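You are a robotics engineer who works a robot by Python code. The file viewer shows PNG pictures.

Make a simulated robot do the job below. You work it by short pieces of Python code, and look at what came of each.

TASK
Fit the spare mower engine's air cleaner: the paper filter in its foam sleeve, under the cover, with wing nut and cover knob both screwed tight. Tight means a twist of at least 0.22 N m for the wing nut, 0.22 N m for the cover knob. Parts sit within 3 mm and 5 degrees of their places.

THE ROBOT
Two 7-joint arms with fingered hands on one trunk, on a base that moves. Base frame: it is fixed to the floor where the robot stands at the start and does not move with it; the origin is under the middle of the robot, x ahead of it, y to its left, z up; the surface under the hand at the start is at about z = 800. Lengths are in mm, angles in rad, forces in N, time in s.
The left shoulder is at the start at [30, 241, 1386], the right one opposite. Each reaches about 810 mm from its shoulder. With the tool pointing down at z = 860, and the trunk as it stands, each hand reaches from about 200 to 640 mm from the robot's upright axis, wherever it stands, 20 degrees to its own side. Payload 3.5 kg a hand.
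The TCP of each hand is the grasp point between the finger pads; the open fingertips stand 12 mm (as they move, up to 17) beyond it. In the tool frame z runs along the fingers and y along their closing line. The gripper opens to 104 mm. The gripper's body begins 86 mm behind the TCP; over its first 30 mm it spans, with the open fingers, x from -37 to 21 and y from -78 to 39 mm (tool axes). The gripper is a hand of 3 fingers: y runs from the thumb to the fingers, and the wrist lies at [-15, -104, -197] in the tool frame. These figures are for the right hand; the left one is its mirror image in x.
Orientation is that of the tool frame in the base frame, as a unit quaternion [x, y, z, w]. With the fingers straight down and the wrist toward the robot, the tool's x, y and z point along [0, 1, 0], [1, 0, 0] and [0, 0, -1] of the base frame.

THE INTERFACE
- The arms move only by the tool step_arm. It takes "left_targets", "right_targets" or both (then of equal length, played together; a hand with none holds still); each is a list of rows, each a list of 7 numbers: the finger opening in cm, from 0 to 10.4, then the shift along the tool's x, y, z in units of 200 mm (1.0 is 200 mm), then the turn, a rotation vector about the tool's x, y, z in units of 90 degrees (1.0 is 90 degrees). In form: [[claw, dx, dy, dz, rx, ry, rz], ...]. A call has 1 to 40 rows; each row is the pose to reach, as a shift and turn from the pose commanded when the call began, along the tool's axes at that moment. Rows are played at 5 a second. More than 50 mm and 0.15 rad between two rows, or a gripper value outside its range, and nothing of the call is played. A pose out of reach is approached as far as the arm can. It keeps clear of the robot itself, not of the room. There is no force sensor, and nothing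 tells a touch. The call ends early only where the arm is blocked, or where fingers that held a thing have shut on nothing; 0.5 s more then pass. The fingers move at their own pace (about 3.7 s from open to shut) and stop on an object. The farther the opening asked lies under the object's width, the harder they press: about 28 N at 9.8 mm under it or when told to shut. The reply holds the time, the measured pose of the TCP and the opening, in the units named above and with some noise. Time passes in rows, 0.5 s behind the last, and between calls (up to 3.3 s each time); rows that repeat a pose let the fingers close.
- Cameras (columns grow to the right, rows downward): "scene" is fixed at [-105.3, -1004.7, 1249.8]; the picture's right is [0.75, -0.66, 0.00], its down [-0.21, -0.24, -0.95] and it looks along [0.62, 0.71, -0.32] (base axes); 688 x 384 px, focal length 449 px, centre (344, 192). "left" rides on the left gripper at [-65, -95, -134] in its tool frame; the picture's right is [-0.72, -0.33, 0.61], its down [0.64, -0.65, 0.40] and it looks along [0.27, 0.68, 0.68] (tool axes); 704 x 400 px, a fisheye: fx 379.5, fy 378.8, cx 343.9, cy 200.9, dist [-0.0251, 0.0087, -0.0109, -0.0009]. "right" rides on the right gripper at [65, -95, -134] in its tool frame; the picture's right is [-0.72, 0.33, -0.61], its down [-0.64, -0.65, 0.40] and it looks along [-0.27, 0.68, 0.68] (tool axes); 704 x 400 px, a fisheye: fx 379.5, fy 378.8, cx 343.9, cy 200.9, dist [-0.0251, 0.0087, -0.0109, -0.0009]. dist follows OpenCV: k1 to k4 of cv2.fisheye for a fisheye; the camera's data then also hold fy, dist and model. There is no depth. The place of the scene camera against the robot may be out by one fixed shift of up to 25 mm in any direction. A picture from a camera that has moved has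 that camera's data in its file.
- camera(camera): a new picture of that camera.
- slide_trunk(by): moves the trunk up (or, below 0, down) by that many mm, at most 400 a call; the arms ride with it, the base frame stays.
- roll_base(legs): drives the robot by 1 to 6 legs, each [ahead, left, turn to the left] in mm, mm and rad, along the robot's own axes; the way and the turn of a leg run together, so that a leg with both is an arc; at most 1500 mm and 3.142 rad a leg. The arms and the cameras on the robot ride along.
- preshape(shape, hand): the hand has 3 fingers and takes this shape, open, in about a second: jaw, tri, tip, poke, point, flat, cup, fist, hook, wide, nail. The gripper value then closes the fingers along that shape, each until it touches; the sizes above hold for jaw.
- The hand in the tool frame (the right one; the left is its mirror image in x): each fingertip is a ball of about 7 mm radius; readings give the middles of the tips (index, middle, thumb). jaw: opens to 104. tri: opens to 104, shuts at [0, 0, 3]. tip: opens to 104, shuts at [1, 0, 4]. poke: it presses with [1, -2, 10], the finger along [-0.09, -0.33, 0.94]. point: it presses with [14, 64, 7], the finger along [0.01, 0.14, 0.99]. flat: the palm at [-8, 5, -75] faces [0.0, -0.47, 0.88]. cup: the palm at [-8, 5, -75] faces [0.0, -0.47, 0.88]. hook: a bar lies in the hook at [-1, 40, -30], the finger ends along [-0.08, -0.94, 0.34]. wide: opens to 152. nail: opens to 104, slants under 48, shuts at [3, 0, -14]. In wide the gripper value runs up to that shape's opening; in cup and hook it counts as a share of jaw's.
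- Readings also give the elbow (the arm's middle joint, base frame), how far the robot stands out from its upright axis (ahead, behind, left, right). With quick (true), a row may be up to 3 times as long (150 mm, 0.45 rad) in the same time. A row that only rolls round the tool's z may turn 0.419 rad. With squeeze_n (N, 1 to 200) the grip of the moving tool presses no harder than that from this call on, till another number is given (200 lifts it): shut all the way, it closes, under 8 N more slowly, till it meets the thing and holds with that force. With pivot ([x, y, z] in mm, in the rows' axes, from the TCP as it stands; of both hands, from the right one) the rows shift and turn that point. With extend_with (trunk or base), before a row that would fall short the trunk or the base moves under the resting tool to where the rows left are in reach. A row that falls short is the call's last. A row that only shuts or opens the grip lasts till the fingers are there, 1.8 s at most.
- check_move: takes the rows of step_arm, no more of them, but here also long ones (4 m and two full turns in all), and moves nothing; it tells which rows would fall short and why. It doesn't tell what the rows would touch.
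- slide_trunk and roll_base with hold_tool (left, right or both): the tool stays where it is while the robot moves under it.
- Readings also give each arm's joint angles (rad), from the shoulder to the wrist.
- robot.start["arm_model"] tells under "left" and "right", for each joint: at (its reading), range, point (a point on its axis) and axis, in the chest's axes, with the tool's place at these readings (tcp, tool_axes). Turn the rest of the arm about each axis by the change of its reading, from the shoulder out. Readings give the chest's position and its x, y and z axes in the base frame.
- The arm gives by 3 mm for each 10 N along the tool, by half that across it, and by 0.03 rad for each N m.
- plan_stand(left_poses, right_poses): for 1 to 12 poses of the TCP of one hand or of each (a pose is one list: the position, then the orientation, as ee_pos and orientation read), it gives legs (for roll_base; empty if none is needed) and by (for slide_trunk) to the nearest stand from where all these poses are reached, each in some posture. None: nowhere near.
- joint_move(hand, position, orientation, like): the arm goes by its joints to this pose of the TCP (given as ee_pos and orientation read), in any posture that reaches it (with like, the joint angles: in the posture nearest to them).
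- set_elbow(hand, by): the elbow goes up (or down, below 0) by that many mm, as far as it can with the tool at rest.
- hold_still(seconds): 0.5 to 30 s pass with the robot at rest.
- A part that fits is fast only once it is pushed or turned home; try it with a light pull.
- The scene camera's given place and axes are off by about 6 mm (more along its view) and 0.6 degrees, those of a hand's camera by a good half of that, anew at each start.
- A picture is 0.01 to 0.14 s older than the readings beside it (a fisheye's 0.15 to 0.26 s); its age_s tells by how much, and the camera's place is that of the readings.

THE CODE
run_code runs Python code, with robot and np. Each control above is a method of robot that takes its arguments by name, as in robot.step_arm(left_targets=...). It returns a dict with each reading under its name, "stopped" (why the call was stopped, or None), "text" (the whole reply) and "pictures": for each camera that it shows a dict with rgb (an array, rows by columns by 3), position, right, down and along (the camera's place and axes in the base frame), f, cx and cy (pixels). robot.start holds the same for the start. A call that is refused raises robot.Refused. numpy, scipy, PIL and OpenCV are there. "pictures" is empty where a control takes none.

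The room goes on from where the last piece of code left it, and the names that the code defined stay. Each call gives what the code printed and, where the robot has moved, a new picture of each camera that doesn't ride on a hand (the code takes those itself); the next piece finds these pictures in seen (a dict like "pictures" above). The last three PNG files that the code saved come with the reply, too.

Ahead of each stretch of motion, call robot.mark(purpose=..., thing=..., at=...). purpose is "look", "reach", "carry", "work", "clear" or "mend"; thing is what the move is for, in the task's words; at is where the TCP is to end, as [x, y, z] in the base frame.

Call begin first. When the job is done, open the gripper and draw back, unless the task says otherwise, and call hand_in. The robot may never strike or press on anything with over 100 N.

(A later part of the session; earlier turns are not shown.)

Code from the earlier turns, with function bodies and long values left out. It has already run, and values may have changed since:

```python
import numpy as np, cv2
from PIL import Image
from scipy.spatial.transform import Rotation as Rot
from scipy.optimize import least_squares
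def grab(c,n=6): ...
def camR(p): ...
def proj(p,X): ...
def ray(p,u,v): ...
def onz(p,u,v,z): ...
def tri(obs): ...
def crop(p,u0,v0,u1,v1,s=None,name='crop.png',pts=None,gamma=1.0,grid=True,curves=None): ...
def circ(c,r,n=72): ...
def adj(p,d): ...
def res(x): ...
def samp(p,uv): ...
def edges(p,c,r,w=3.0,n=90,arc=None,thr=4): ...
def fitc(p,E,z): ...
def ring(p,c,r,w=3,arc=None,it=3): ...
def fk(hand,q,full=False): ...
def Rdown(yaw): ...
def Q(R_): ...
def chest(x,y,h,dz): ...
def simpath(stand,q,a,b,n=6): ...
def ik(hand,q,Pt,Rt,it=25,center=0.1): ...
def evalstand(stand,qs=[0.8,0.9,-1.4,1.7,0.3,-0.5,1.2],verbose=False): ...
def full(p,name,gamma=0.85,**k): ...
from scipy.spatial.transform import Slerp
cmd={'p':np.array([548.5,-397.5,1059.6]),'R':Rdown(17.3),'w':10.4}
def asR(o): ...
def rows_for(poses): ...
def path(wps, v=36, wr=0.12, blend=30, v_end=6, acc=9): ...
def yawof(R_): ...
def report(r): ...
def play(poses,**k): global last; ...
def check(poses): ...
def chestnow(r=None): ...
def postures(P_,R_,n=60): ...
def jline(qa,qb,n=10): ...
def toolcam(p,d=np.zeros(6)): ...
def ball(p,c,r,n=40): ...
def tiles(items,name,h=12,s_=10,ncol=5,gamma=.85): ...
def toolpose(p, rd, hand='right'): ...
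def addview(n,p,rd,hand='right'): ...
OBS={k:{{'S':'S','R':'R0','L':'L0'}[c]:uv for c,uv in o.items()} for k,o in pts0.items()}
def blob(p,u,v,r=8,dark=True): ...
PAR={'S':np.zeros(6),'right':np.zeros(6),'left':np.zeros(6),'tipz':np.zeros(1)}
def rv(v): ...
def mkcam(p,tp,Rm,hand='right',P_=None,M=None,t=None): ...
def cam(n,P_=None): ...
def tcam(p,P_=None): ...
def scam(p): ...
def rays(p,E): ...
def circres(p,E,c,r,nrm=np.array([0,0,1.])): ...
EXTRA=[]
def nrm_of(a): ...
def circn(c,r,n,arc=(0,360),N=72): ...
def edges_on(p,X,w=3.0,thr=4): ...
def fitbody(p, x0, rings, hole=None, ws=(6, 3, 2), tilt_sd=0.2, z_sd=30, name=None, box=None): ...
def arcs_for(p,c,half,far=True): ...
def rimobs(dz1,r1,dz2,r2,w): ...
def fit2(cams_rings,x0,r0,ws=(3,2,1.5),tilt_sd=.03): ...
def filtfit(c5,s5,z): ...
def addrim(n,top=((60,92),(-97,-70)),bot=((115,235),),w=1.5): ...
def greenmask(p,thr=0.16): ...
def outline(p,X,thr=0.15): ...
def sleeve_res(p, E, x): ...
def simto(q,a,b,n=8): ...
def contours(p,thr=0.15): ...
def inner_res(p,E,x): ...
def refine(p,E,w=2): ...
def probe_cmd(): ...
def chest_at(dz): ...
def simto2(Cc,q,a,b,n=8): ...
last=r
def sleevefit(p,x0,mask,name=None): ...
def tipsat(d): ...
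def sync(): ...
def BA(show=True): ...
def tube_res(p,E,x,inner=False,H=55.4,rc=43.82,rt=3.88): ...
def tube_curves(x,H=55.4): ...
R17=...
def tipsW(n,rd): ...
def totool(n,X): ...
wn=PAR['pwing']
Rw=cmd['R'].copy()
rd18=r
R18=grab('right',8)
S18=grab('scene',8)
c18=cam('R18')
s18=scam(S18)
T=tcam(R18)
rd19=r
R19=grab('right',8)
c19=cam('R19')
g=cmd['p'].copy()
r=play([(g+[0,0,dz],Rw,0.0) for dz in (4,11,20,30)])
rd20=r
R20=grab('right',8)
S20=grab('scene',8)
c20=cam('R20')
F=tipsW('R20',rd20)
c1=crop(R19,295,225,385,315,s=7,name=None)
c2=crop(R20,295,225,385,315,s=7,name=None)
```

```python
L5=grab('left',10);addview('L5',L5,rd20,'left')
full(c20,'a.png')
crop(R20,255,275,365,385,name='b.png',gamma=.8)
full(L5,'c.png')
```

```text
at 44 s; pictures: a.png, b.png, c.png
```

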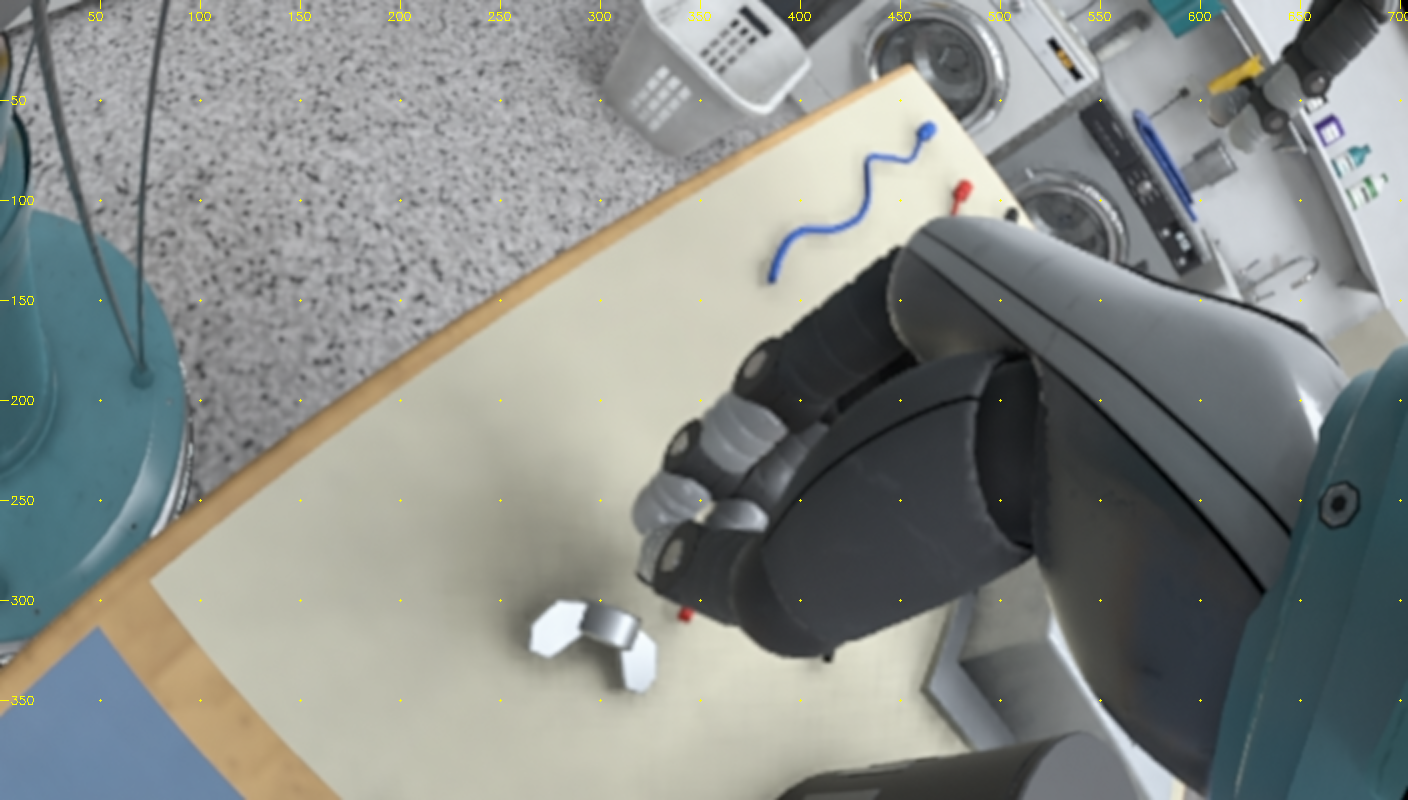

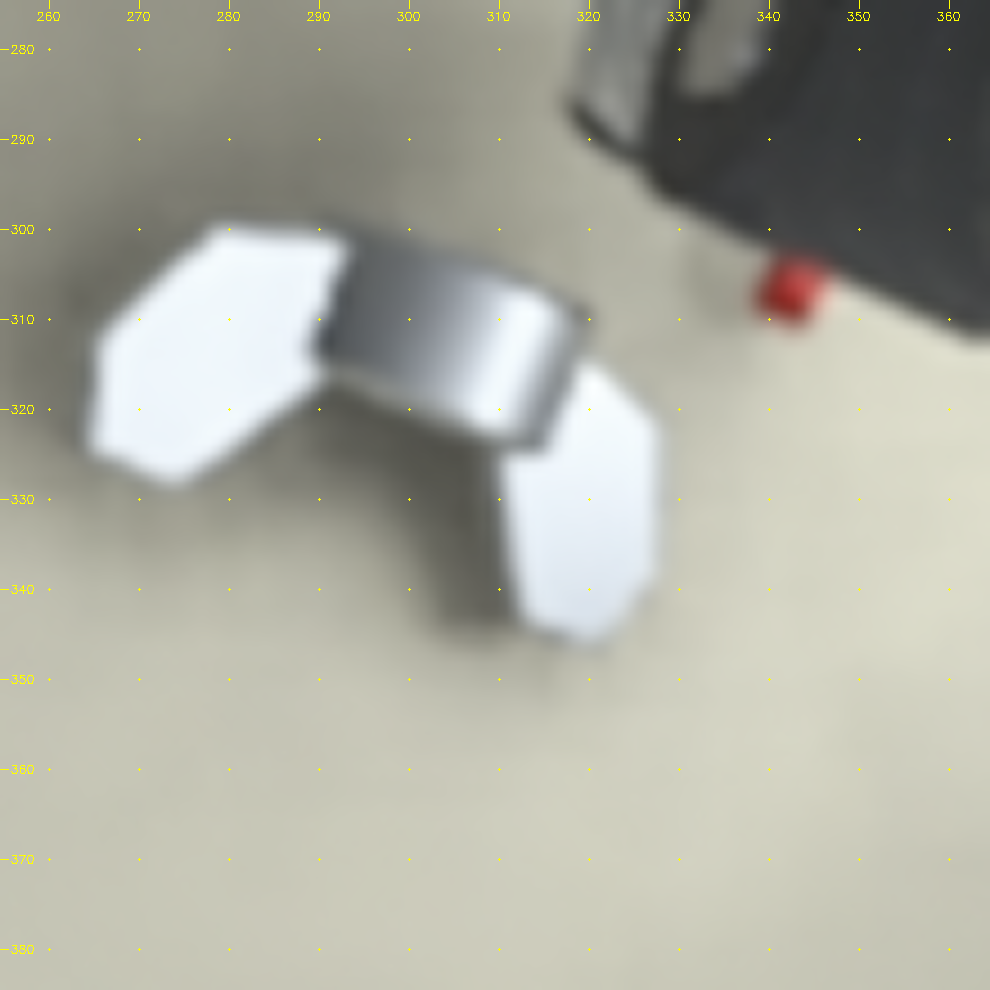

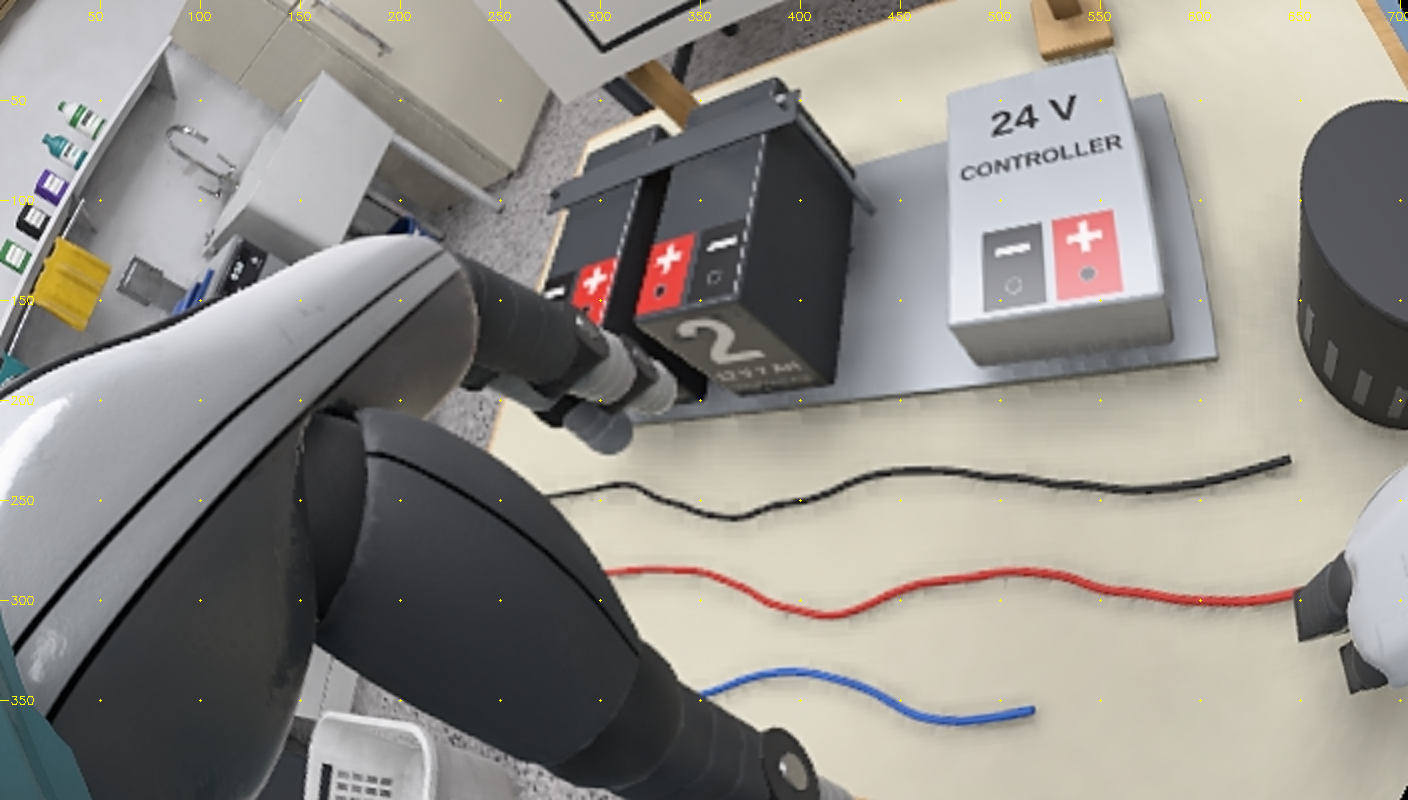

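```python
OBS['bluec']['R20']=(49.0,312.3);OBS['rw']['R20']=(341.7,308.8)
tiles([('R20 '+k,cam('R20'),PAR['p'+k]) for k in ['bluec','rw','bw']],'b.png',ncol=3,s_=12)
c1=crop(R17,270,250,345,325,s=8,name=None,gamma=.9);c2=crop(R18,295,225,380,300,s=8,name=None,gamma=.7)
Image.fromarray(np.hstack([c1,c2])).save('a.png')
crop(S20,294,214,320,236,name='c.png',s=36,gamma=1.3)
```

```text
at 44 s; pictures: b.png, a.png, c.png
```

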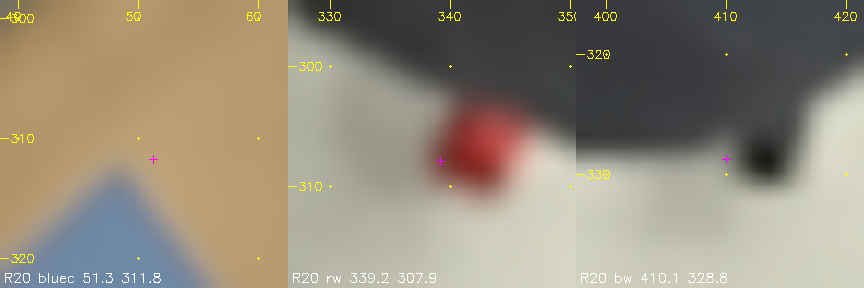

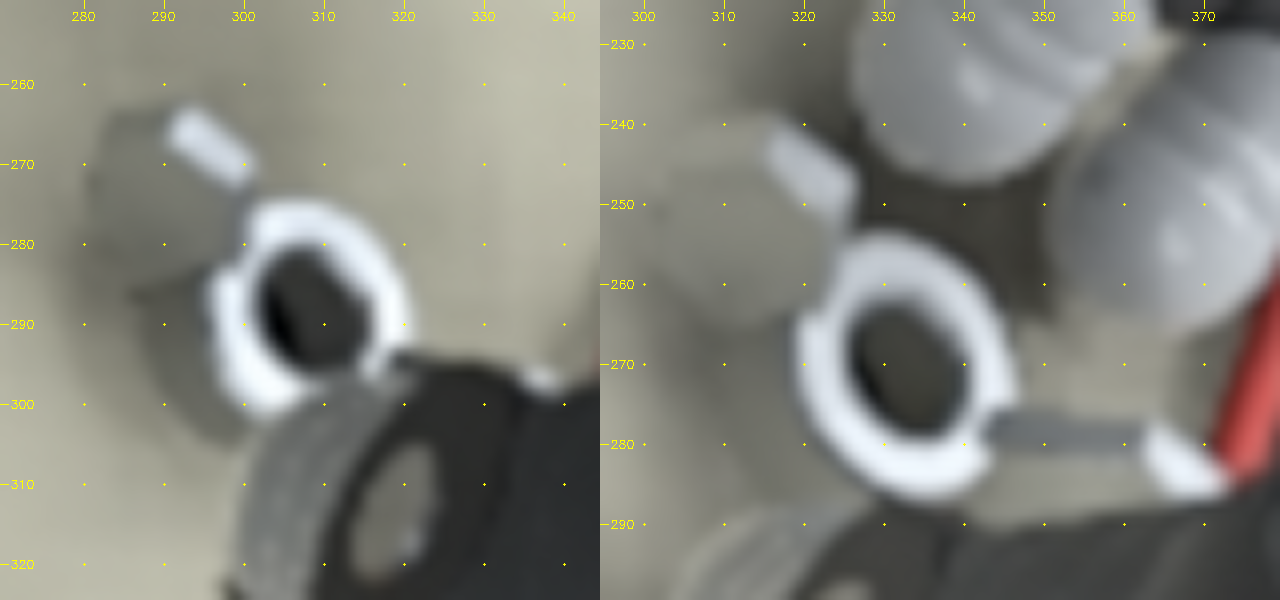

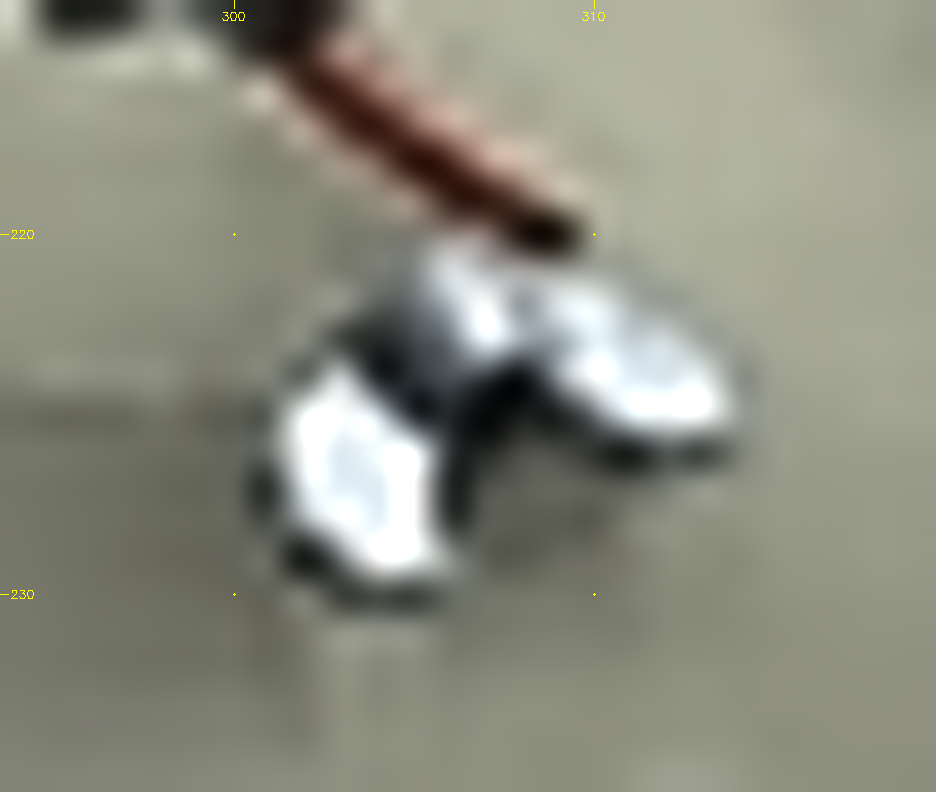

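```python
del OBS['rw']['R20'];OBS['bluec']['R20']=(48.5,311.7);OBS['rw']['R20']=(340.5,309.3);OBS['bw']['R20']=(412.7,330.3)
OBS['wing']['R18']=(332.8,270.4);OBS['wA']['R18']=(367,282.5);OBS['wB']['R18']=(320.7,245.5)
EXTRA.append(lambda P_:[(P_['pbluec'][2]-800.7)/0.8])
BA(show=['right','vR17','vR18','vR20','pwing','pwA','pwB','pbluec','pbluef','pstudb','pstud','tipz'])
wn=PAR['pwing'];c17,c18,c20=cam('R17'),cam('R18'),cam('R20');s20=scam(S20)
def nutR(yaw,tilt):
    # columns: span e (toward wing A/right), w (plate normal), a (axis). upright for tilt 0
    return Rot.from_euler('ZX',[yaw,tilt],degrees=True).as_matrix()
def unp(x): return dict(V=x[:8].reshape(4,2),t=x[8],H=x[9],pos=x[10:13],yaw=x[13],tilt=x[14],rh=7.7)
def nres(x):
    m=unp(x);V=m['V'];t=m['t'];r=[]
    R0_=nutR(-8.5,0);o=wn-[0,0,m['H']]
    P0=lambda s,i,w:o+R0_@[s*V[i,0],w*t,V[i,1]]
    for p,s,i,w,uv in [(c17,-1,2,-1,(290,266.5)),(c17,-1,2,1,(293,262)),(c17,-1,3,-1,(299,273)),(c17,-1,3,1,(302,269.5)),(c17,-1,1,-1,(281.5,267)),(c17,-1,1,1,(283,263)),
                       (c18,-1,2,-1,(315,244)),(c18,-1,2,1,(317,238.7)),(c18,-1,3,-1,(324,252)),(c18,-1,3,1,(327,247.5)),(c18,1,3,1,(363,277)),(c18,1,3,-1,(362.3,281.5)),(c18,1,2,1,(373,284.5))]:
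        r+=list(proj(p,P0(s,i,w))[0]-uv)
    R1_=nutR(m['yaw'],m['tilt']);P1=lambda s,i,w:m['pos']+R1_@[s*V[i,0],w*t,V[i,1]]
    for p,s,i,uv in [(c20,-1,0,(279,299.7)),(c20,-1,1,(265.5,311.5)),(c20,-1,2,(264.2,324.7)),(c20,-1,3,(274,328.8)),(c20,1,0,(328,321.5)),(c20,1,1,(327.7,338.5)),(c20,1,2,(321.5,346.9)),(c20,1,3,(312.5,343.8)),(s20,-1,3,(306,229.3)),(s20,-1,2,(303.5,229.4)),(s20,1,2,(313.9,225.1)),(s20,1,3,(311.5,225.4))]:
        r+=list((proj(p,P1(s,i,1))[0]-uv)*2)
    zt=o[2];r.append((P1(1,2,-1)[2]-zt)/.3);r.append(((m['pos']+R1_@[0,-7.7,m['H']])[2]-zt)/.3);r.append((m['H']-8.7)/.5);r.append((V[2,1]-V[3,1])/.2)
    return np.array(r)
s_=least_squares(nres,[13,2,18.5,10,17.5,17.5,12.5,17.5,1.5,8.7,490,-150,812,10,125]);NM=unp(s_.x)
print({k:np.round(v,2) for k,v in NM.items()},np.abs(s_.fun).round(1))
def nutcurves(pos,R_):
    V=np.vstack([[7.7,0.5],NM['V'],[6,NM['H']]]);out=[]
    for s in (-1,1):
        for w in (-1,1):
            P_=np.array([pos+R_@[s*v[0],w*NM['t'],v[1]] for v in V]);out.append(np.vstack([np.linspace(P_[i],P_[i+1],6) for i in range(len(P_)-1)]))
    for h_ in (0,NM['H']): out.append(pos+circ([0,0,h_],7.7,40)@R_.T)
    out.append(pos+circ([0,0,NM['H']],4.5,24)@R_.T)
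    return out
NR=nutR(NM['yaw'],NM['tilt']);cu=nutcurves(NM['pos'],NR)
crop(c20,255,285,345,360,name='b.png',gamma=.8,curves=[proj(c20,c) for c in cu])
print(NR.round(3))
```

```text
cost 96.7 696
right [ 0.1 -2.1  0. ] [ 1.  -1.2 -2.1] +- [0.7 0.7 0.9]
tipz [-2.] [] +- [1.3]
pwing [ 492.3 -138.9  809.9] [] +- [0.8 0.8 0.9]
pstud [ 522.  -535.4 1002.6] [] +- [1.  0.6 1. ]
pstudb [ 522.  -535.4  915.2] [] +- [1.  0.6 1.2]
pbluec [ 386.2 -213.2  800.9] [] +- [0.8 0.7 0.7]
pbluef [ 865.8 -396.5  803.1] [] +- [1.6 1.1 1.5]
pwA [ 506.9 -141.   819. ] [] +- [0.9 0.8 1. ]
pwB [ 477.5 -136.7  818.9] [] +- [0.8 0.8 1. ]
vR17 [-0.7 -1.5  0.7] [-0.2  0.4 -0.5] +- [0.6 0.6 0.6]
vR18 [-0.   0.8  1. ] [ 0.  -0.2 -0.1] +- [0.7 0.7 0.8]
vR20 [ 0.3  0.6 -2.2] [0.1 0.2 2.1] +- [0.6 0.6 0.6]
{'V': array([[15.32,  4.12],
       [19.5 , 12.46],
       [17.63, 18.61],
       [11.73, 18.59]]), 't': np.float64(1.48), 'H': np.float64(9.5), 'pos': array([ 494.96, -149.32,  810.62]), 'yaw': np.float64(4.13), 'tilt': np.float64(116.52), 'rh': np.float64(7.7)} [1.  0.1 0.4 0.2 0.9 0.5 0.2 0.4 0.7 0.7 1.6 0.3 0.2 0.1 0.3 0.4 0.6 0.
 0.  0.4 0.7 0.  0.5 0.4 0.7 0.6 1.3 1.3 0.5 1.2 1.8 0.5 0.9 0.4 2.1 0.2
 2.  1.1 0.9 0.1 1.  0.4 2.5 2.1 1.3 1.  0.1 0.3 1.1 0.4 2.  3.  1.6 0.1]
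[[ 0.997  0.032  0.064]
 [ 0.072 -0.445 -0.892]
 [ 0.     0.895 -0.446]]
at 44 s; pictures: b.png
```

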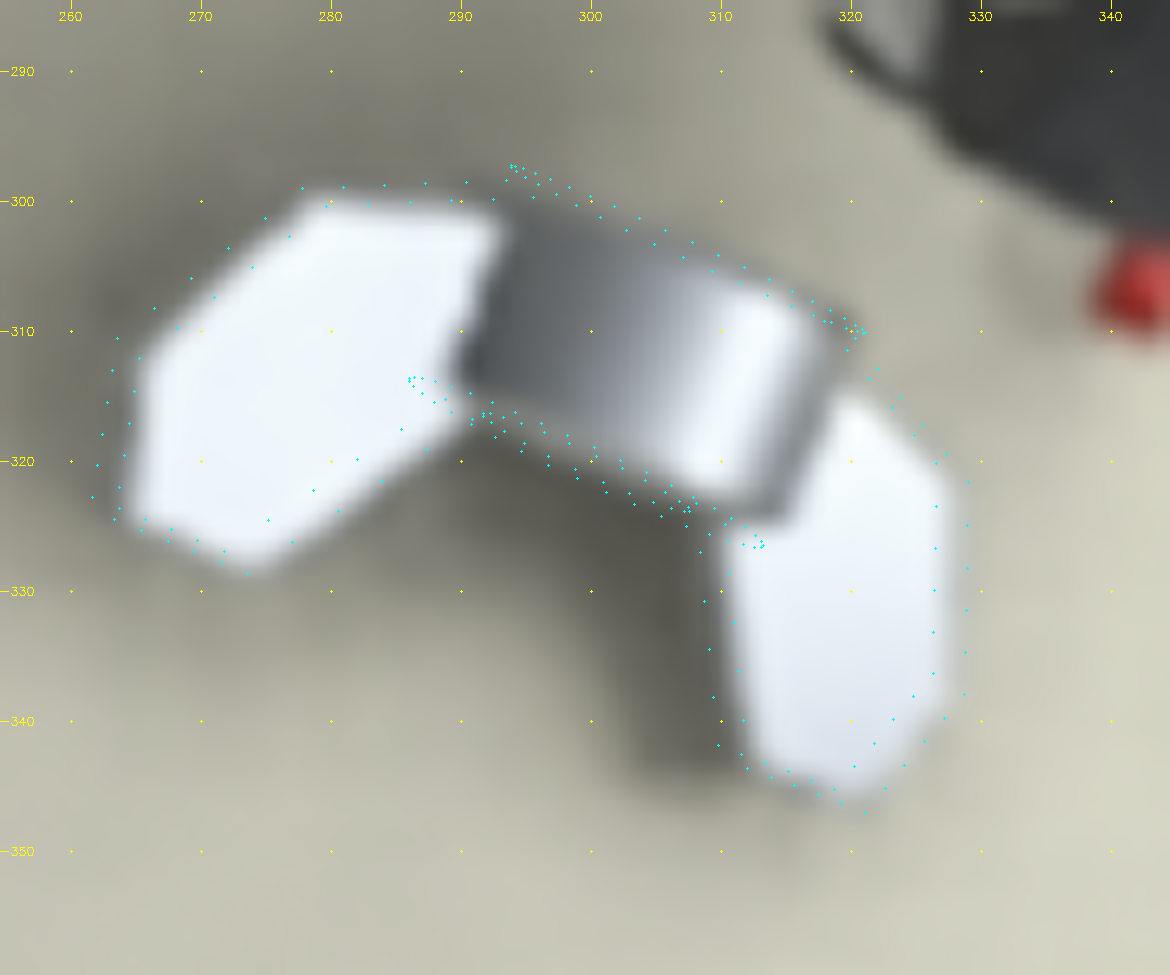

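```python
def nres2(x):
    r=nres(x);r[-4:-2]*=0.25;return r
s2=least_squares(nres2,s_.x);print({k:np.round(v,2) for k,v in unp(s2.x).items()})
def toolR_pick(yaw,lean):
    e=np.array([np.cos(np.radians(yaw)),np.sin(np.radians(yaw)),0]);return Rot.from_rotvec(e*np.radians(lean)).as_matrix()@Rdown(yaw)
print(toolR_pick(4,27).round(2),toolR_pick(90,-90).round(2))
def simR(Cc,q,a,b,n=10):
    C,c=Cc;w=0;sl_=Slerp([0,1],Rot.from_matrix(np.array([a[1],b[1]])))
    for s in np.linspace(0,1,n+1)[1:]:
        v=np.array(a[0])*(1-s)+np.array(b[0])*s;q,e=ik('right',q,C.T@(v-c),C.T@sl_(s).as_matrix(),it=9,center=0.03);w=max(w,e)
    return q,round(w,1)
C0_,c0_=chestnow();hd=np.array([np.cos(.302),np.sin(.302),0]);lf=np.array([-hd[1],hd[0],0])
seq=[('pre',[495,-172,840],toolR_pick(4,27)),('pick',[495,-161,808],toolR_pick(4,27)),('lift',[495,-200,900],toolR_pick(10,20)),('mid',[500,-400,1020],toolR_pick(55,-35)),('hover',[522,-535,1025],toolR_pick(90,-90)),('on',[522,-535,995],toolR_pick(90,-90)),('back',[480,-535,1040],toolR_pick(90,-60)),('top',[522,-535,975],Rdown(110)),('t',[522,-535,975],Rdown(30)),('t',[522,-535,975],Rdown(-70))]
for nm,(dz,back,left) in {'now':(0,0,0),'up75':(75,0,0),'back80':(0,80,0),'back120':(0,120,0),'back100 right40':(0,100,-40)}.items():
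    C,c=chest_at(dz);Cc=(C,c-back*hd+left*lf);q=np.array(last['right_joint angles']);a=(cmd['p']+Cc[1]-c0_,cmd['R']);print(nm)
    for n_,p_,R_ in seq:
        q,e=simR(Cc,q,a,(p_,R_));a=(p_,R_);print('  ',n_,e,q.round(2),(Cc[0]@fk('right',q,True)[2][3]+Cc[1]).round(0))
```

```text
{'V': array([[15.43,  3.67],
       [19.58, 12.08],
       [17.66, 18.19],
       [11.76, 18.19]]), 't': np.float64(1.36), 'H': np.float64(9.24), 'pos': array([ 495.58, -148.87,  808.09]), 'yaw': np.float64(3.79), 'tilt': np.float64(110.21), 'rh': np.float64(7.7)}
[[-0.06  1.   -0.03]
 [ 0.89  0.07  0.45]
 [ 0.45 -0.   -0.89]] [[-0.  0.  1.]
 [ 0.  1. -0.]
 [-1.  0. -0.]]
now
   pre 24.0 [-0.92  1.92  0.26  2.49 -0.12 -0.75  2.46] [ 425. -512. 1172.]
   pick 22.4 [-1.12  2.15  0.3   2.49 -0.27 -1.    2.72] [ 474. -462. 1167.]
   lift 42.3 [-0.31  2.36 -0.25  2.49 -0.31 -0.38  2.92] [ 417. -448. 1319.]
   mid 48.4 [ 1.13  2.52 -1.13  2.49 -1.02  0.4   2.12] [ 123. -519. 1290.]
   hover 27.3 [ 1.06  2.3  -1.9   1.88  0.78  1.24 -0.99] [ 168. -552. 1255.]
   on 0.0 [ 1.07  2.22 -1.98  1.84  0.82  1.27 -1.08] [ 186. -561. 1240.]
   back 0.0 [ 0.57  2.54 -1.66  1.96  0.72  1.24 -0.55] [ 206. -490. 1360.]
   top 0.0 [-0.33  2.4  -0.93  1.36  0.28  1.52  0.3 ] [ 412. -452. 1320.]
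   t 0.0 [ 0.07  2.54 -1.25  1.91  0.84  0.8   0.96] [ 325. -450. 1379.]
   t 2.4 [ 0.59  2.31 -0.83  2.3   1.24 -1.14  2.05] [ 252. -520. 1327.]
up75
   pre 18.0 [-1.13  2.35  0.15  2.37 -0.36 -0.95  2.98] [ 489. -419. 1259.]
   pick 46.7 [-1.13  2.42  0.18  2.31 -0.28 -0.85  2.98] [ 498. -400. 1264.]
   lift 36.8 [-0.82  2.18  0.03  2.49 -0.22 -0.81  2.63] [ 446. -470. 1298.]
   mid 35.3 [ 0.4   2.45 -1.17  2.49 -1.33 -0.34  2.32] [ 243. -497. 1433.]
   hover 21.8 [ 0.63  1.98 -1.88  1.75 -2.07 -1.48  1.83] [ 258. -571. 1303.]
   on 0.0 [ 0.58  1.88 -1.89  1.68 -2.03 -1.53  1.78] [ 276. -574. 1278.]
   back 0.0 [ 0.24  2.3  -1.65  1.93 -2.16 -1.31  2.26] [ 275. -520. 1401.]
   top 8.1 [-1.07  2.55 -1.11  1.3  -2.18 -1.72  2.98] [ 493. -396. 1293.]
   t 63.9 [ 1.23  2.14 -1.55  1.88 -0.9   0.62  2.27] [ 185. -574. 1287.]
   t 0.0 [-0.21  2.52 -0.73  2.25  0.97 -0.63  2.68] [ 375. -434. 1435.]
back80
   pre 0.0 [-1.03  2.05  0.54  2.35  0.13 -0.77  2.4 ] [ 381. -505. 1178.]
   pick 0.0 [-1.13  2.19  0.51  2.28 -0.03 -0.8   2.61] [ 407. -472. 1171.]
   lift 0.0 [-0.47  2.13  0.16  2.43  0.42 -0.61  2.19] [ 351. -505. 1261.]
   mid 4.9 [ 0.5   2.54 -0.77  2.49 -0.07 -0.13  1.41] [ 162. -496. 1378.]
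   hover 1.4 [ 2.36  2.45 -1.98  1.86 -0.55  0.87  0.18] [  60. -554. 1014.]
   on 0.0 [ 2.31  2.44 -2.07  1.82 -0.43  0.85  0.  ] [  58. -557. 1022.]
   back 0.0 [ 1.63  2.36 -1.54  1.95 -0.42  0.87  0.6 ] [  44. -579. 1170.]
   top 0.0 [ 1.07  1.45 -0.66  1.08 -1.13  1.99  1.29] [ 302. -567. 1130.]
   t 0.0 [ 0.77  2.12 -1.02  1.78 -0.66  0.66  2.31] [ 178. -577. 1269.]
   t 0.0 [ 0.05  2.44 -0.5   2.08  1.45 -0.91  2.12] [ 272. -479. 1364.]
back120
   pre 0.0 [-1.05  2.13  0.59  2.22  0.21 -0.68  2.39] [ 358. -497. 1184.]
   pick 0.0 [-1.13  2.25  0.56  2.15  0.05 -0.7   2.6 ] [ 380. -467. 1176.]
   lift 0.0 [-0.56  2.23  0.25  2.29  0.47 -0.52  2.2 ] [ 332. -492. 1268.]
   mid 0.0 [ 0.35  2.49 -0.61  2.39  0.09 -0.15  1.32] [ 164. -504. 1378.]
   hover 0.0 [ 2.39  2.34 -2.06  1.83 -0.52  0.77  0.15] [  52. -580. 1022.]
   on 0.0 [ 2.37  2.33 -2.15  1.78 -0.42  0.77 -0.01] [  52. -580. 1024.]
   back 0.0 [ 1.64  2.24 -1.52  1.91 -0.47  0.8   0.68] [  40. -603. 1166.]
   top 0.0 [ 1.57  1.31 -1.18  0.86 -1.14  1.99  1.22] [ 304. -553. 1140.]
   t 0.0 [ 1.36  1.86 -1.22  1.68 -1.18  0.94  2.66] [ 160. -611. 1179.]
   t 0.0 [-0.11  2.46 -0.38  1.94  1.55 -0.9   2.07] [ 265. -475. 1358.]
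back100 right40
   pre 0.0 [-1.12  2.23  0.66  2.3   0.19 -0.85  2.48] [ 407. -504. 1179.]
   pick 0.0 [-1.13  2.41  0.52  2.23  0.03 -0.86  2.76] [ 431. -457. 1184.]
   lift 0.0 [-0.66  2.27  0.39  2.39  0.46 -0.69  2.28] [ 379. -509. 1263.]
   mid 10.8 [ 0.36  2.55 -0.55  2.49  0.22 -0.19  1.27] [ 188. -524. 1389.]
   hover 15.3 [ 2.41  2.48 -2.04  2.02 -0.68  0.75  0.28] [  52. -590. 1001.]
   on 0.0 [ 2.35  2.46 -2.13  1.97 -0.53  0.72  0.07] [  49. -594. 1011.]
   back 0.0 [ 1.62  2.36 -1.52  2.1  -0.48  0.72  0.7 ] [  38. -624. 1173.]
   top 0.0 [ 1.03  1.43 -0.64  1.23 -1.08  1.9   1.43] [ 296. -610. 1127.]
   t 0.0 [ 0.69  2.13 -0.91  1.9  -0.78  0.57  2.5 ] [ 180. -616. 1278.]
   t 0.0 [-0.01  2.42 -0.33  2.11  1.47 -1.04  2.21] [ 278. -521. 1358.]
at 44 s; pictures: none, as the robot has not moved
```

```python
seq=[('pre',[495,-172,840],toolR_pick(4,20)),('pick-10',[495,-161,798],toolR_pick(4,20)),('lift',[505,-200,930],toolR_pick(10,15)),('mid',[520,-400,1020],toolR_pick(60,-35)),('hover',[522,-535,1025],toolR_pick(90,-92)),('on',[522,-535,995],toolR_pick(90,-92)),('back',[490,-535,1040],toolR_pick(90,-60)),('top',[522,-535,975],Rdown(90)),('t',[522,-535,975],Rdown(10)),('t',[522,-535,975],Rdown(-80)),('t',[522,-535,1030],Rdown(40)),('cover',[607,-213,870],Rdown(50)),('stud',[522,-535,1085],Rdown(50)),('knob',[413,-697,810],Rdown(0))]
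for nm,(dz,back,left) in {'b100':(0,100,0),'b100 d30':(-30,100,0),'b110 d50':(-50,110,0),'b100 d30 l20':(-30,100,20)}.items():
    C,c=chest_at(dz);Cc=(C,c-back*hd+left*lf);q=np.array(last['right_joint angles']);a=(cmd['p'],cmd['R']);print(nm)
    q,e=simR(Cc,q,(cmd['p']+Cc[1]-c0_,cmd['R']),a)
    for n_,p_,R_ in seq:
        q,e=simR(Cc,q,a,(p_,R_));a=(p_,R_);print('  ',n_,e,q.round(2),(Cc[0]@fk('right',q,True)[2][3]+Cc[1]).round(0))
```

```text
b100
   pre 0.0 [-0.99  2.2   0.55  2.3   0.3  -0.83  2.34] [ 386. -476. 1199.]
   pick-10 0.0 [-1.13  2.32  0.54  2.21  0.15 -0.85  2.52] [ 408. -444. 1179.]
   lift 0.0 [-0.42  2.26  0.24  2.36  0.71 -0.59  2.02] [ 336. -484. 1295.]
   mid 0.0 [ 0.41  2.44 -0.67  2.35  0.24 -0.05  1.05] [ 175. -514. 1364.]
   hover 0.0 [ 2.27  2.36 -2.04  1.84 -0.35  0.78 -0.02] [  52. -575. 1038.]
   on 0.0 [ 2.27  2.35 -2.13  1.79 -0.26  0.79 -0.17] [  54. -575. 1037.]
   back 0.0 [ 1.5   2.28 -1.49  1.91 -0.31  0.79  0.53] [  54. -593. 1192.]
   top 0.0 [ 0.65  1.49 -0.26  1.14 -1.07  1.76  1.58] [ 266. -581. 1132.]
   t 0.0 [ 0.34  2.32 -0.88  1.9  -0.34  0.27  2.45] [ 198. -535. 1337.]
   t 0.2 [-0.08  2.42 -0.36  1.95  1.59 -1.04  2.18] [ 280. -479. 1353.]
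   t 0.0 [ 1.54  1.85 -1.17  1.6   2.01 -1.25 -0.65] [ 178. -606. 1170.]
   cover 0.0 [ 1.38  1.11 -1.35  1.74  1.35 -0.84  0.07] [ 362. -506. 1095.]
   stud 0.0 [ 1.63  1.71 -1.01  1.43  2.   -1.56 -0.75] [ 214. -600. 1165.]
   knob 0.0 [ 1.7   2.13 -2.04  1.52  2.07 -0.48 -0.67] [  88. -604. 1141.]
b100 d30
   pre 0.0 [-0.81  2.2   0.47  2.37  0.39 -0.82  2.33] [ 381. -478. 1196.]
   pick-10 0.0 [-1.02  2.26  0.55  2.29  0.25 -0.86  2.42] [ 402. -459. 1164.]
   lift 0.0 [-0.28  2.23  0.24  2.38  0.9  -0.61  1.86] [ 321. -495. 1274.]
   mid 0.3 [ 0.46  2.55 -0.66  2.34  0.3   0.05  1.06] [ 160. -493. 1354.]
   hover 0.0 [ 2.14  2.34 -1.92  1.88 -0.24  0.76 -0.03] [  51. -581. 1037.]
   on 0.0 [ 2.16  2.34 -2.02  1.85 -0.18  0.77 -0.16] [  52. -580. 1033.]
   back 0.0 [ 1.41  2.32 -1.38  1.91 -0.23  0.82  0.53] [  54. -585. 1185.]
   top 0.0 [ 0.1   1.85 -0.15  1.15 -0.58  1.57  1.39] [ 266. -572. 1192.]
   t 0.0 [ 0.39  2.39 -0.88  1.89 -0.29  0.35  2.43] [ 190. -523. 1322.]
   t 29.6 [ 0.03  2.45 -0.38  1.96  1.65 -1.08  2.1 ] [ 266. -476. 1335.]
   t 0.0 [ 1.69  1.82 -1.15  1.58  1.96 -1.38 -0.59] [ 189. -604. 1132.]
   cover 0.0 [ 1.5   1.14 -1.39  1.79  1.4  -0.89  0.09] [ 365. -511. 1082.]
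   stud 0.0 [ 1.79  1.66 -1.01  1.39  1.93 -1.69 -0.71] [ 232. -594. 1132.]
   knob 0.0 [ 1.79  2.21 -1.94  1.56  1.9  -0.64 -0.55] [  71. -598. 1102.]
b110 d50
   pre 0.0 [-0.69  2.25  0.42  2.37  0.46 -0.77  2.33] [ 370. -473. 1201.]
   pick-10 0.0 [-0.94  2.25  0.55  2.31  0.34 -0.84  2.37] [ 391. -464. 1158.]
   lift 0.0 [-0.21  2.24  0.26  2.36  1.05 -0.6   1.75] [ 307. -497. 1262.]
   mid 0.0 [ 0.79  2.25 -0.61  2.3   1.76 -0.45 -0.48] [ 138. -563. 1257.]
   hover 0.0 [ 2.61  2.43 -1.91  1.89  2.33 -0.94 -2.66] [  77. -554.  934.]
   on 0.0 [ 2.68  2.48 -1.97  1.87  2.29 -0.98 -2.72] [  78. -541.  915.]
   back 0.0 [ 2.24  2.22 -1.53  1.89  2.2  -1.17 -1.98] [  80. -595. 1027.]
   top 0.0 [ 1.91  1.51 -1.43  1.1   2.12 -1.84 -1.51] [ 272. -579. 1107.]
   t 0.0 [ 1.81  1.92 -1.34  1.86  1.58 -1.18  0.09] [ 154. -609. 1101.]
   t 0.0 [ 0.18  1.67  0.2   1.92  1.11 -1.97  1.9 ] [ 256. -584. 1130.]
   t 0.2 [ 1.66  1.77 -1.05  1.54  1.94 -1.45 -0.57] [ 196. -604. 1115.]
   cover 0.0 [ 1.48  1.12 -1.29  1.77  1.41 -0.97  0.07] [ 362. -509. 1059.]
   stud 0.0 [ 1.8   1.59 -0.9   1.33  1.88 -1.77 -0.68] [ 245. -590. 1115.]
   knob 0.0 [ 1.75  2.21 -1.86  1.58  1.9  -0.66 -0.51] [  66. -600. 1092.]
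b100 d30 l20
   pre 0.0 [-0.74  2.16  0.39  2.36  0.37 -0.76  2.29] [ 363. -473. 1200.]
   pick-10 0.0 [-0.98  2.19  0.5   2.28  0.23 -0.81  2.38] [ 384. -457. 1166.]
   lift 0.0 [-0.19  2.25  0.11  2.36  0.9  -0.52  1.84] [ 303. -478. 1284.]
   mid 0.0 [ 0.46  2.54 -0.71  2.28  0.46  0.12  0.87] [ 155. -475. 1353.]
   hover 0.0 [ 1.99  2.27 -1.89  1.79 -0.03  0.8  -0.2 ] [  55. -572. 1069.]
   on 0.0 [ 2.02  2.26 -2.    1.76  0.02  0.82 -0.31] [  59. -572. 1062.]
   back 0.0 [ 1.29  2.3  -1.36  1.82 -0.09  0.86  0.4 ] [  62. -565. 1205.]
   top 0.0 [-0.11  1.95 -0.18  1.01 -0.37  1.58  1.22] [ 280. -537. 1211.]
   t 0.0 [ 0.33  2.39 -0.9   1.81 -0.07  0.39  2.22] [ 196. -500. 1323.]
   t 37.5 [ 0.    2.47 -0.43  1.9   1.68 -1.02  2.04] [ 263. -453. 1337.]
   t 0.0 [ 1.64  1.8  -1.11  1.49  1.98 -1.4  -0.67] [ 189. -584. 1135.]
   cover 0.0 [ 1.46  1.17 -1.35  1.76  1.44 -0.89  0.01] [ 352. -498. 1080.]
   stud 0.0 [ 1.76  1.63 -0.95  1.28  1.9  -1.73 -0.77] [ 235. -572. 1133.]
   knob 0.0 [ 1.78  2.16 -1.94  1.45  2.01 -0.65 -0.66] [  80. -582. 1104.]
at 44 s; pictures: none, as the robot has not moved
```

```python
robot.mark(purpose='mend',thing='wing nut',at=[495,-161,810])
r=robot.roll_base(legs=[[-110,0,0]],hold_tool='right');last=r;report(r);print(r['robot x, y, heading'])
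r=robot.slide_trunk(by=-30,hold_tool='right');last=r;report(r);print(r['left_ee_pos'])
r=robot.preshape(shape='tip',hand='right');last=r;cmd['w']=10.4;report(r)
sync()
rd21=r;R21=grab('right',8);S21=grab('scene',8);addview('R21',R21,rd21)
c21=cam('R21');full(c21,'a.png',pts=proj(c21,[PAR['p'+k] for k in ('bluec','rw','bw')]),curves=[ball(c21,f,7) for f in tipsW('R21',rd21)])
crop(S21,260,150,350,245,name='c.png')
```

```text
t 45.9 stopped stopped in leg 1: the held thing left the tool; the commanded pose is now the measured one cmd [ 490.1 -140.   839.9] 81.5 pos-cmd [-0.6  0.3 -1. ] fk-cmd [ 0.3  0.3 -1.1]
  rot err mrad [ 0.1  2.  -5.6] fk [ 0.   1.8 -6.3] width 0.0 [[8.0, 2.0, 2.8], [-11.0, 1.1, 2.7], [-1.3, -4.8, 0.4]]
  q [-0.735, 2.403, 0.222, 2.344, -0.188, -0.168, 1.73] elbow [485.8, -405.4, 1263.6] chest [145.2, -52.7, 1150.6]
[88.6, -72.6, 0.302]
t 47.1 stopped None cmd [ 490.1 -140.   839.9] 81.5 pos-cmd [-0.6  0.2 -1. ] fk-cmd [ 0.8  0.2 -1.2]
  rot err mrad [ 0.1  2.  -5.6] fk [-0.3 -1.  -3. ] width 0.0 [[6.4, 1.5, 3.4], [-10.8, 1.7, 3.5], [-1.5, -7.2, 1.2]]
  q [-0.55, 2.417, 0.161, 2.424, -0.145, -0.138, 1.738] elbow [472.7, -408.4, 1265.9] chest [155.6, -49.8, 1120.1]
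[546.9, 29.5, 966.7]
t 48.0 stopped None cmd [ 490.1 -140.   839.9] 81.5 pos-cmd [-0.5  0.3 -0.8] fk-cmd [ 1.5  0.4 -0.7]
  rot err mrad [ 0.1  2.  -5.6] fk [ 0.3 -2.8 -3. ] width 98.3 [[2.3, 57.6, 3.5], [-8.7, -5.2, -43.6], [-0.9, -57.9, 2.1]]
  q [-0.548, 2.417, 0.161, 2.424, -0.145, -0.138, 1.738] elbow [472.7, -408.4, 1265.9] chest [155.8, -49.8, 1120.1]
sync dp [ 0.64 -0.03 -0.57] drot mrad [-0.9  0.3 -4.4]
at 48 s; pictures: scene, a.png, c.png
```

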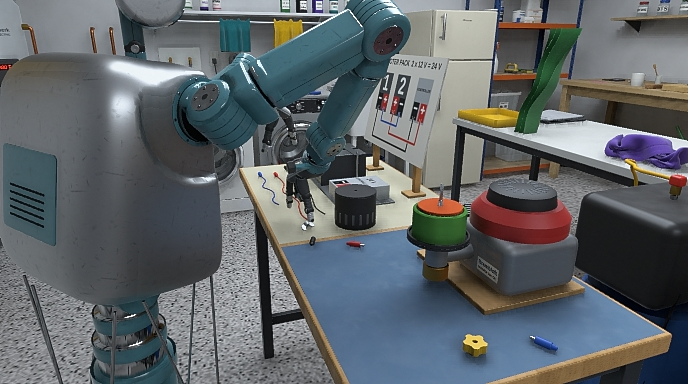

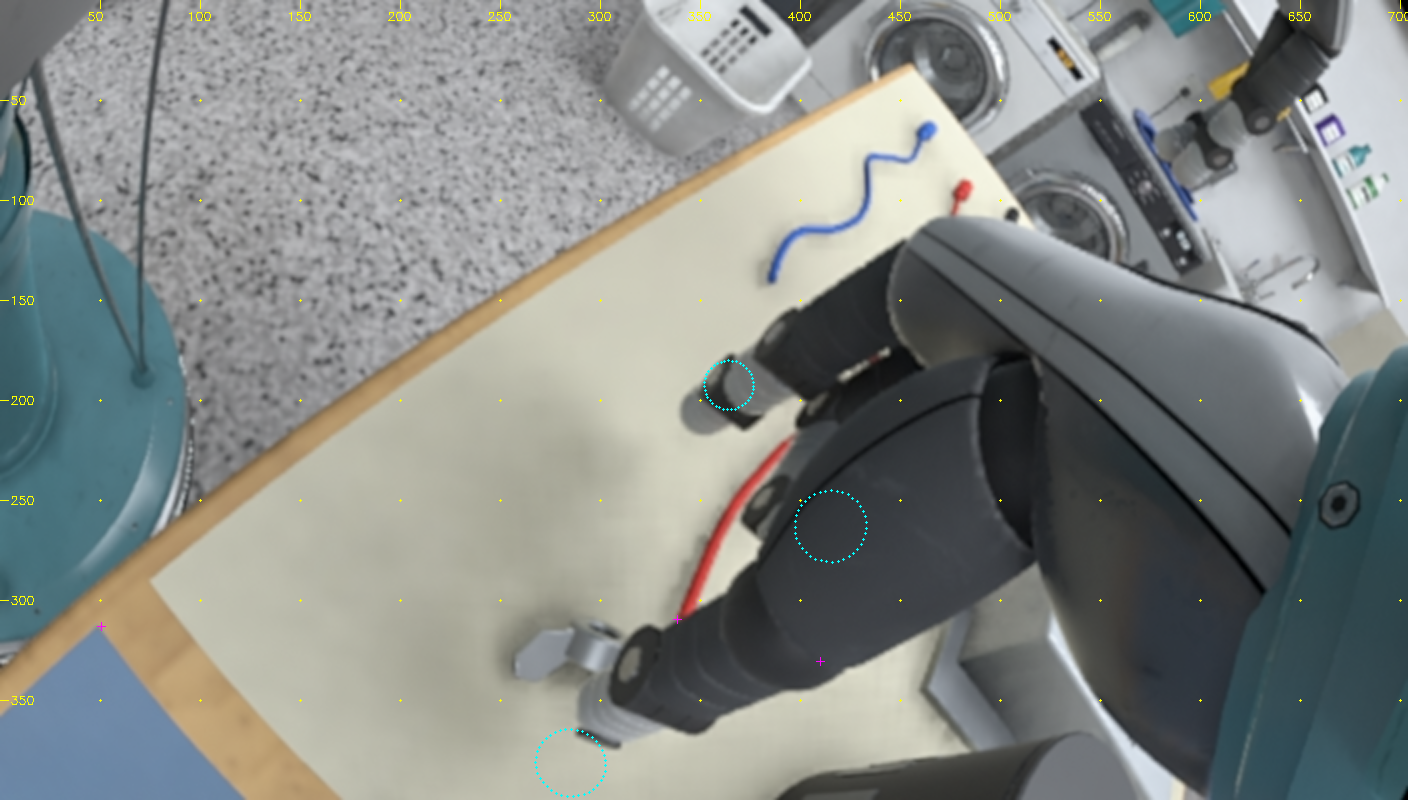

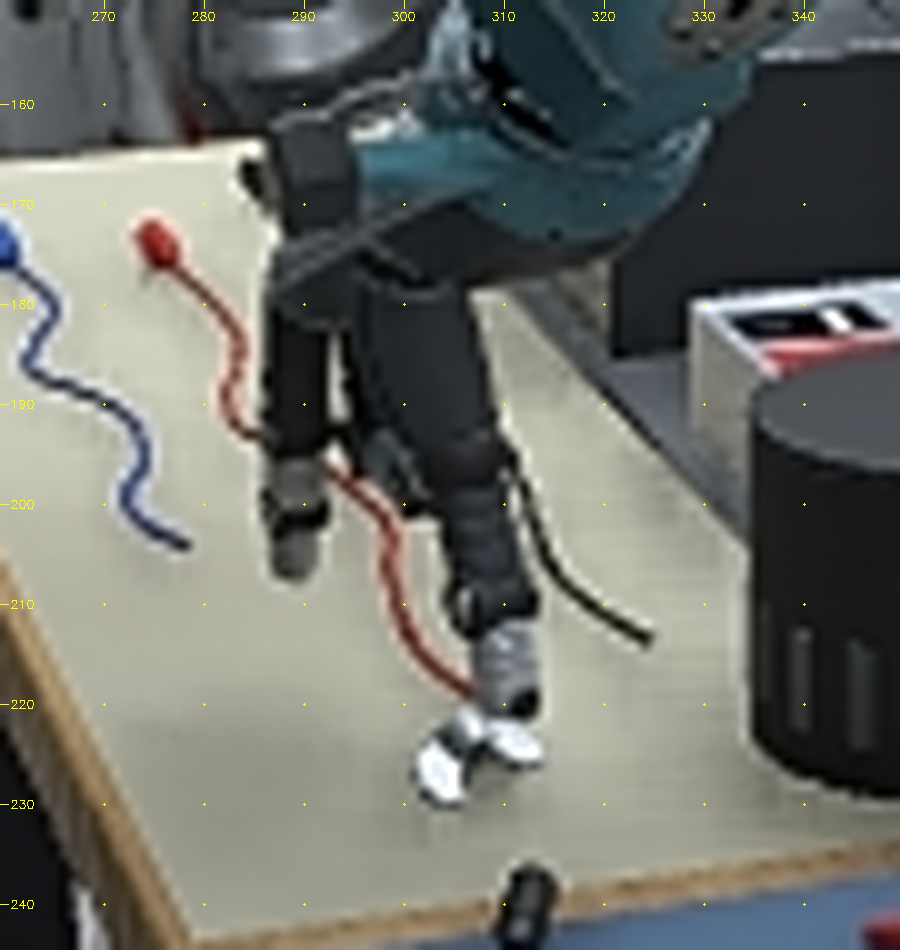

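```python
r=robot.roll_base(legs=[[-110,0,0]],hold_tool='right');last=r;report(r);print(r['robot x, y, heading'],r['left_ee_pos'])
sync()
rd22=r;R22=grab('right',8);S22=grab('scene',10);L6=grab('left',8);addview('R22',R22,rd22);addview('L6',L6,rd22,'left')
c22=cam('R22');crop(c22,245,290,365,390,name='a.png',pts=proj(c22,[PAR['p'+k] for k in ('bluec','rw','bw')]))
crop(S22,294,214,320,236,name='c.png',s=30,gamma=1.3)
l6=cam('L6');full(l6,'b.png',pts=proj(l6,[PAR['p'+k] for k in ('cover','rw','bw')]+[NM['pos']]))
```

```text
t 50.7 stopped None cmd [ 490.7 -140.   839.3] 81.2 pos-cmd [-2.1 -0.4 -0.7] fk-cmd [-0.4 -1.2 -0.9]
  rot err mrad [ 1.1  1.7 -1.2] fk [-0.5  1.  -0.9] width 101.6 [[-0.1, 57.7, 1.8], [-8.9, -4.5, -47.2], [0.5, -60.0, 2.6]]
  q [-0.709, 2.512, 0.342, 1.997, -0.065, 0.148, 1.758] elbow [397.1, -407.1, 1246.7] chest [50.8, -82.9, 1119.7]
[-17.3, -103.0, 0.301] [440.1, -3.7, 965.9]
sync dp [-0.28 -0.29 -0.27] drot mrad [-0.   0.7 -1.1]
at 51 s; pictures: scene, a.png, c.png, b.png
```

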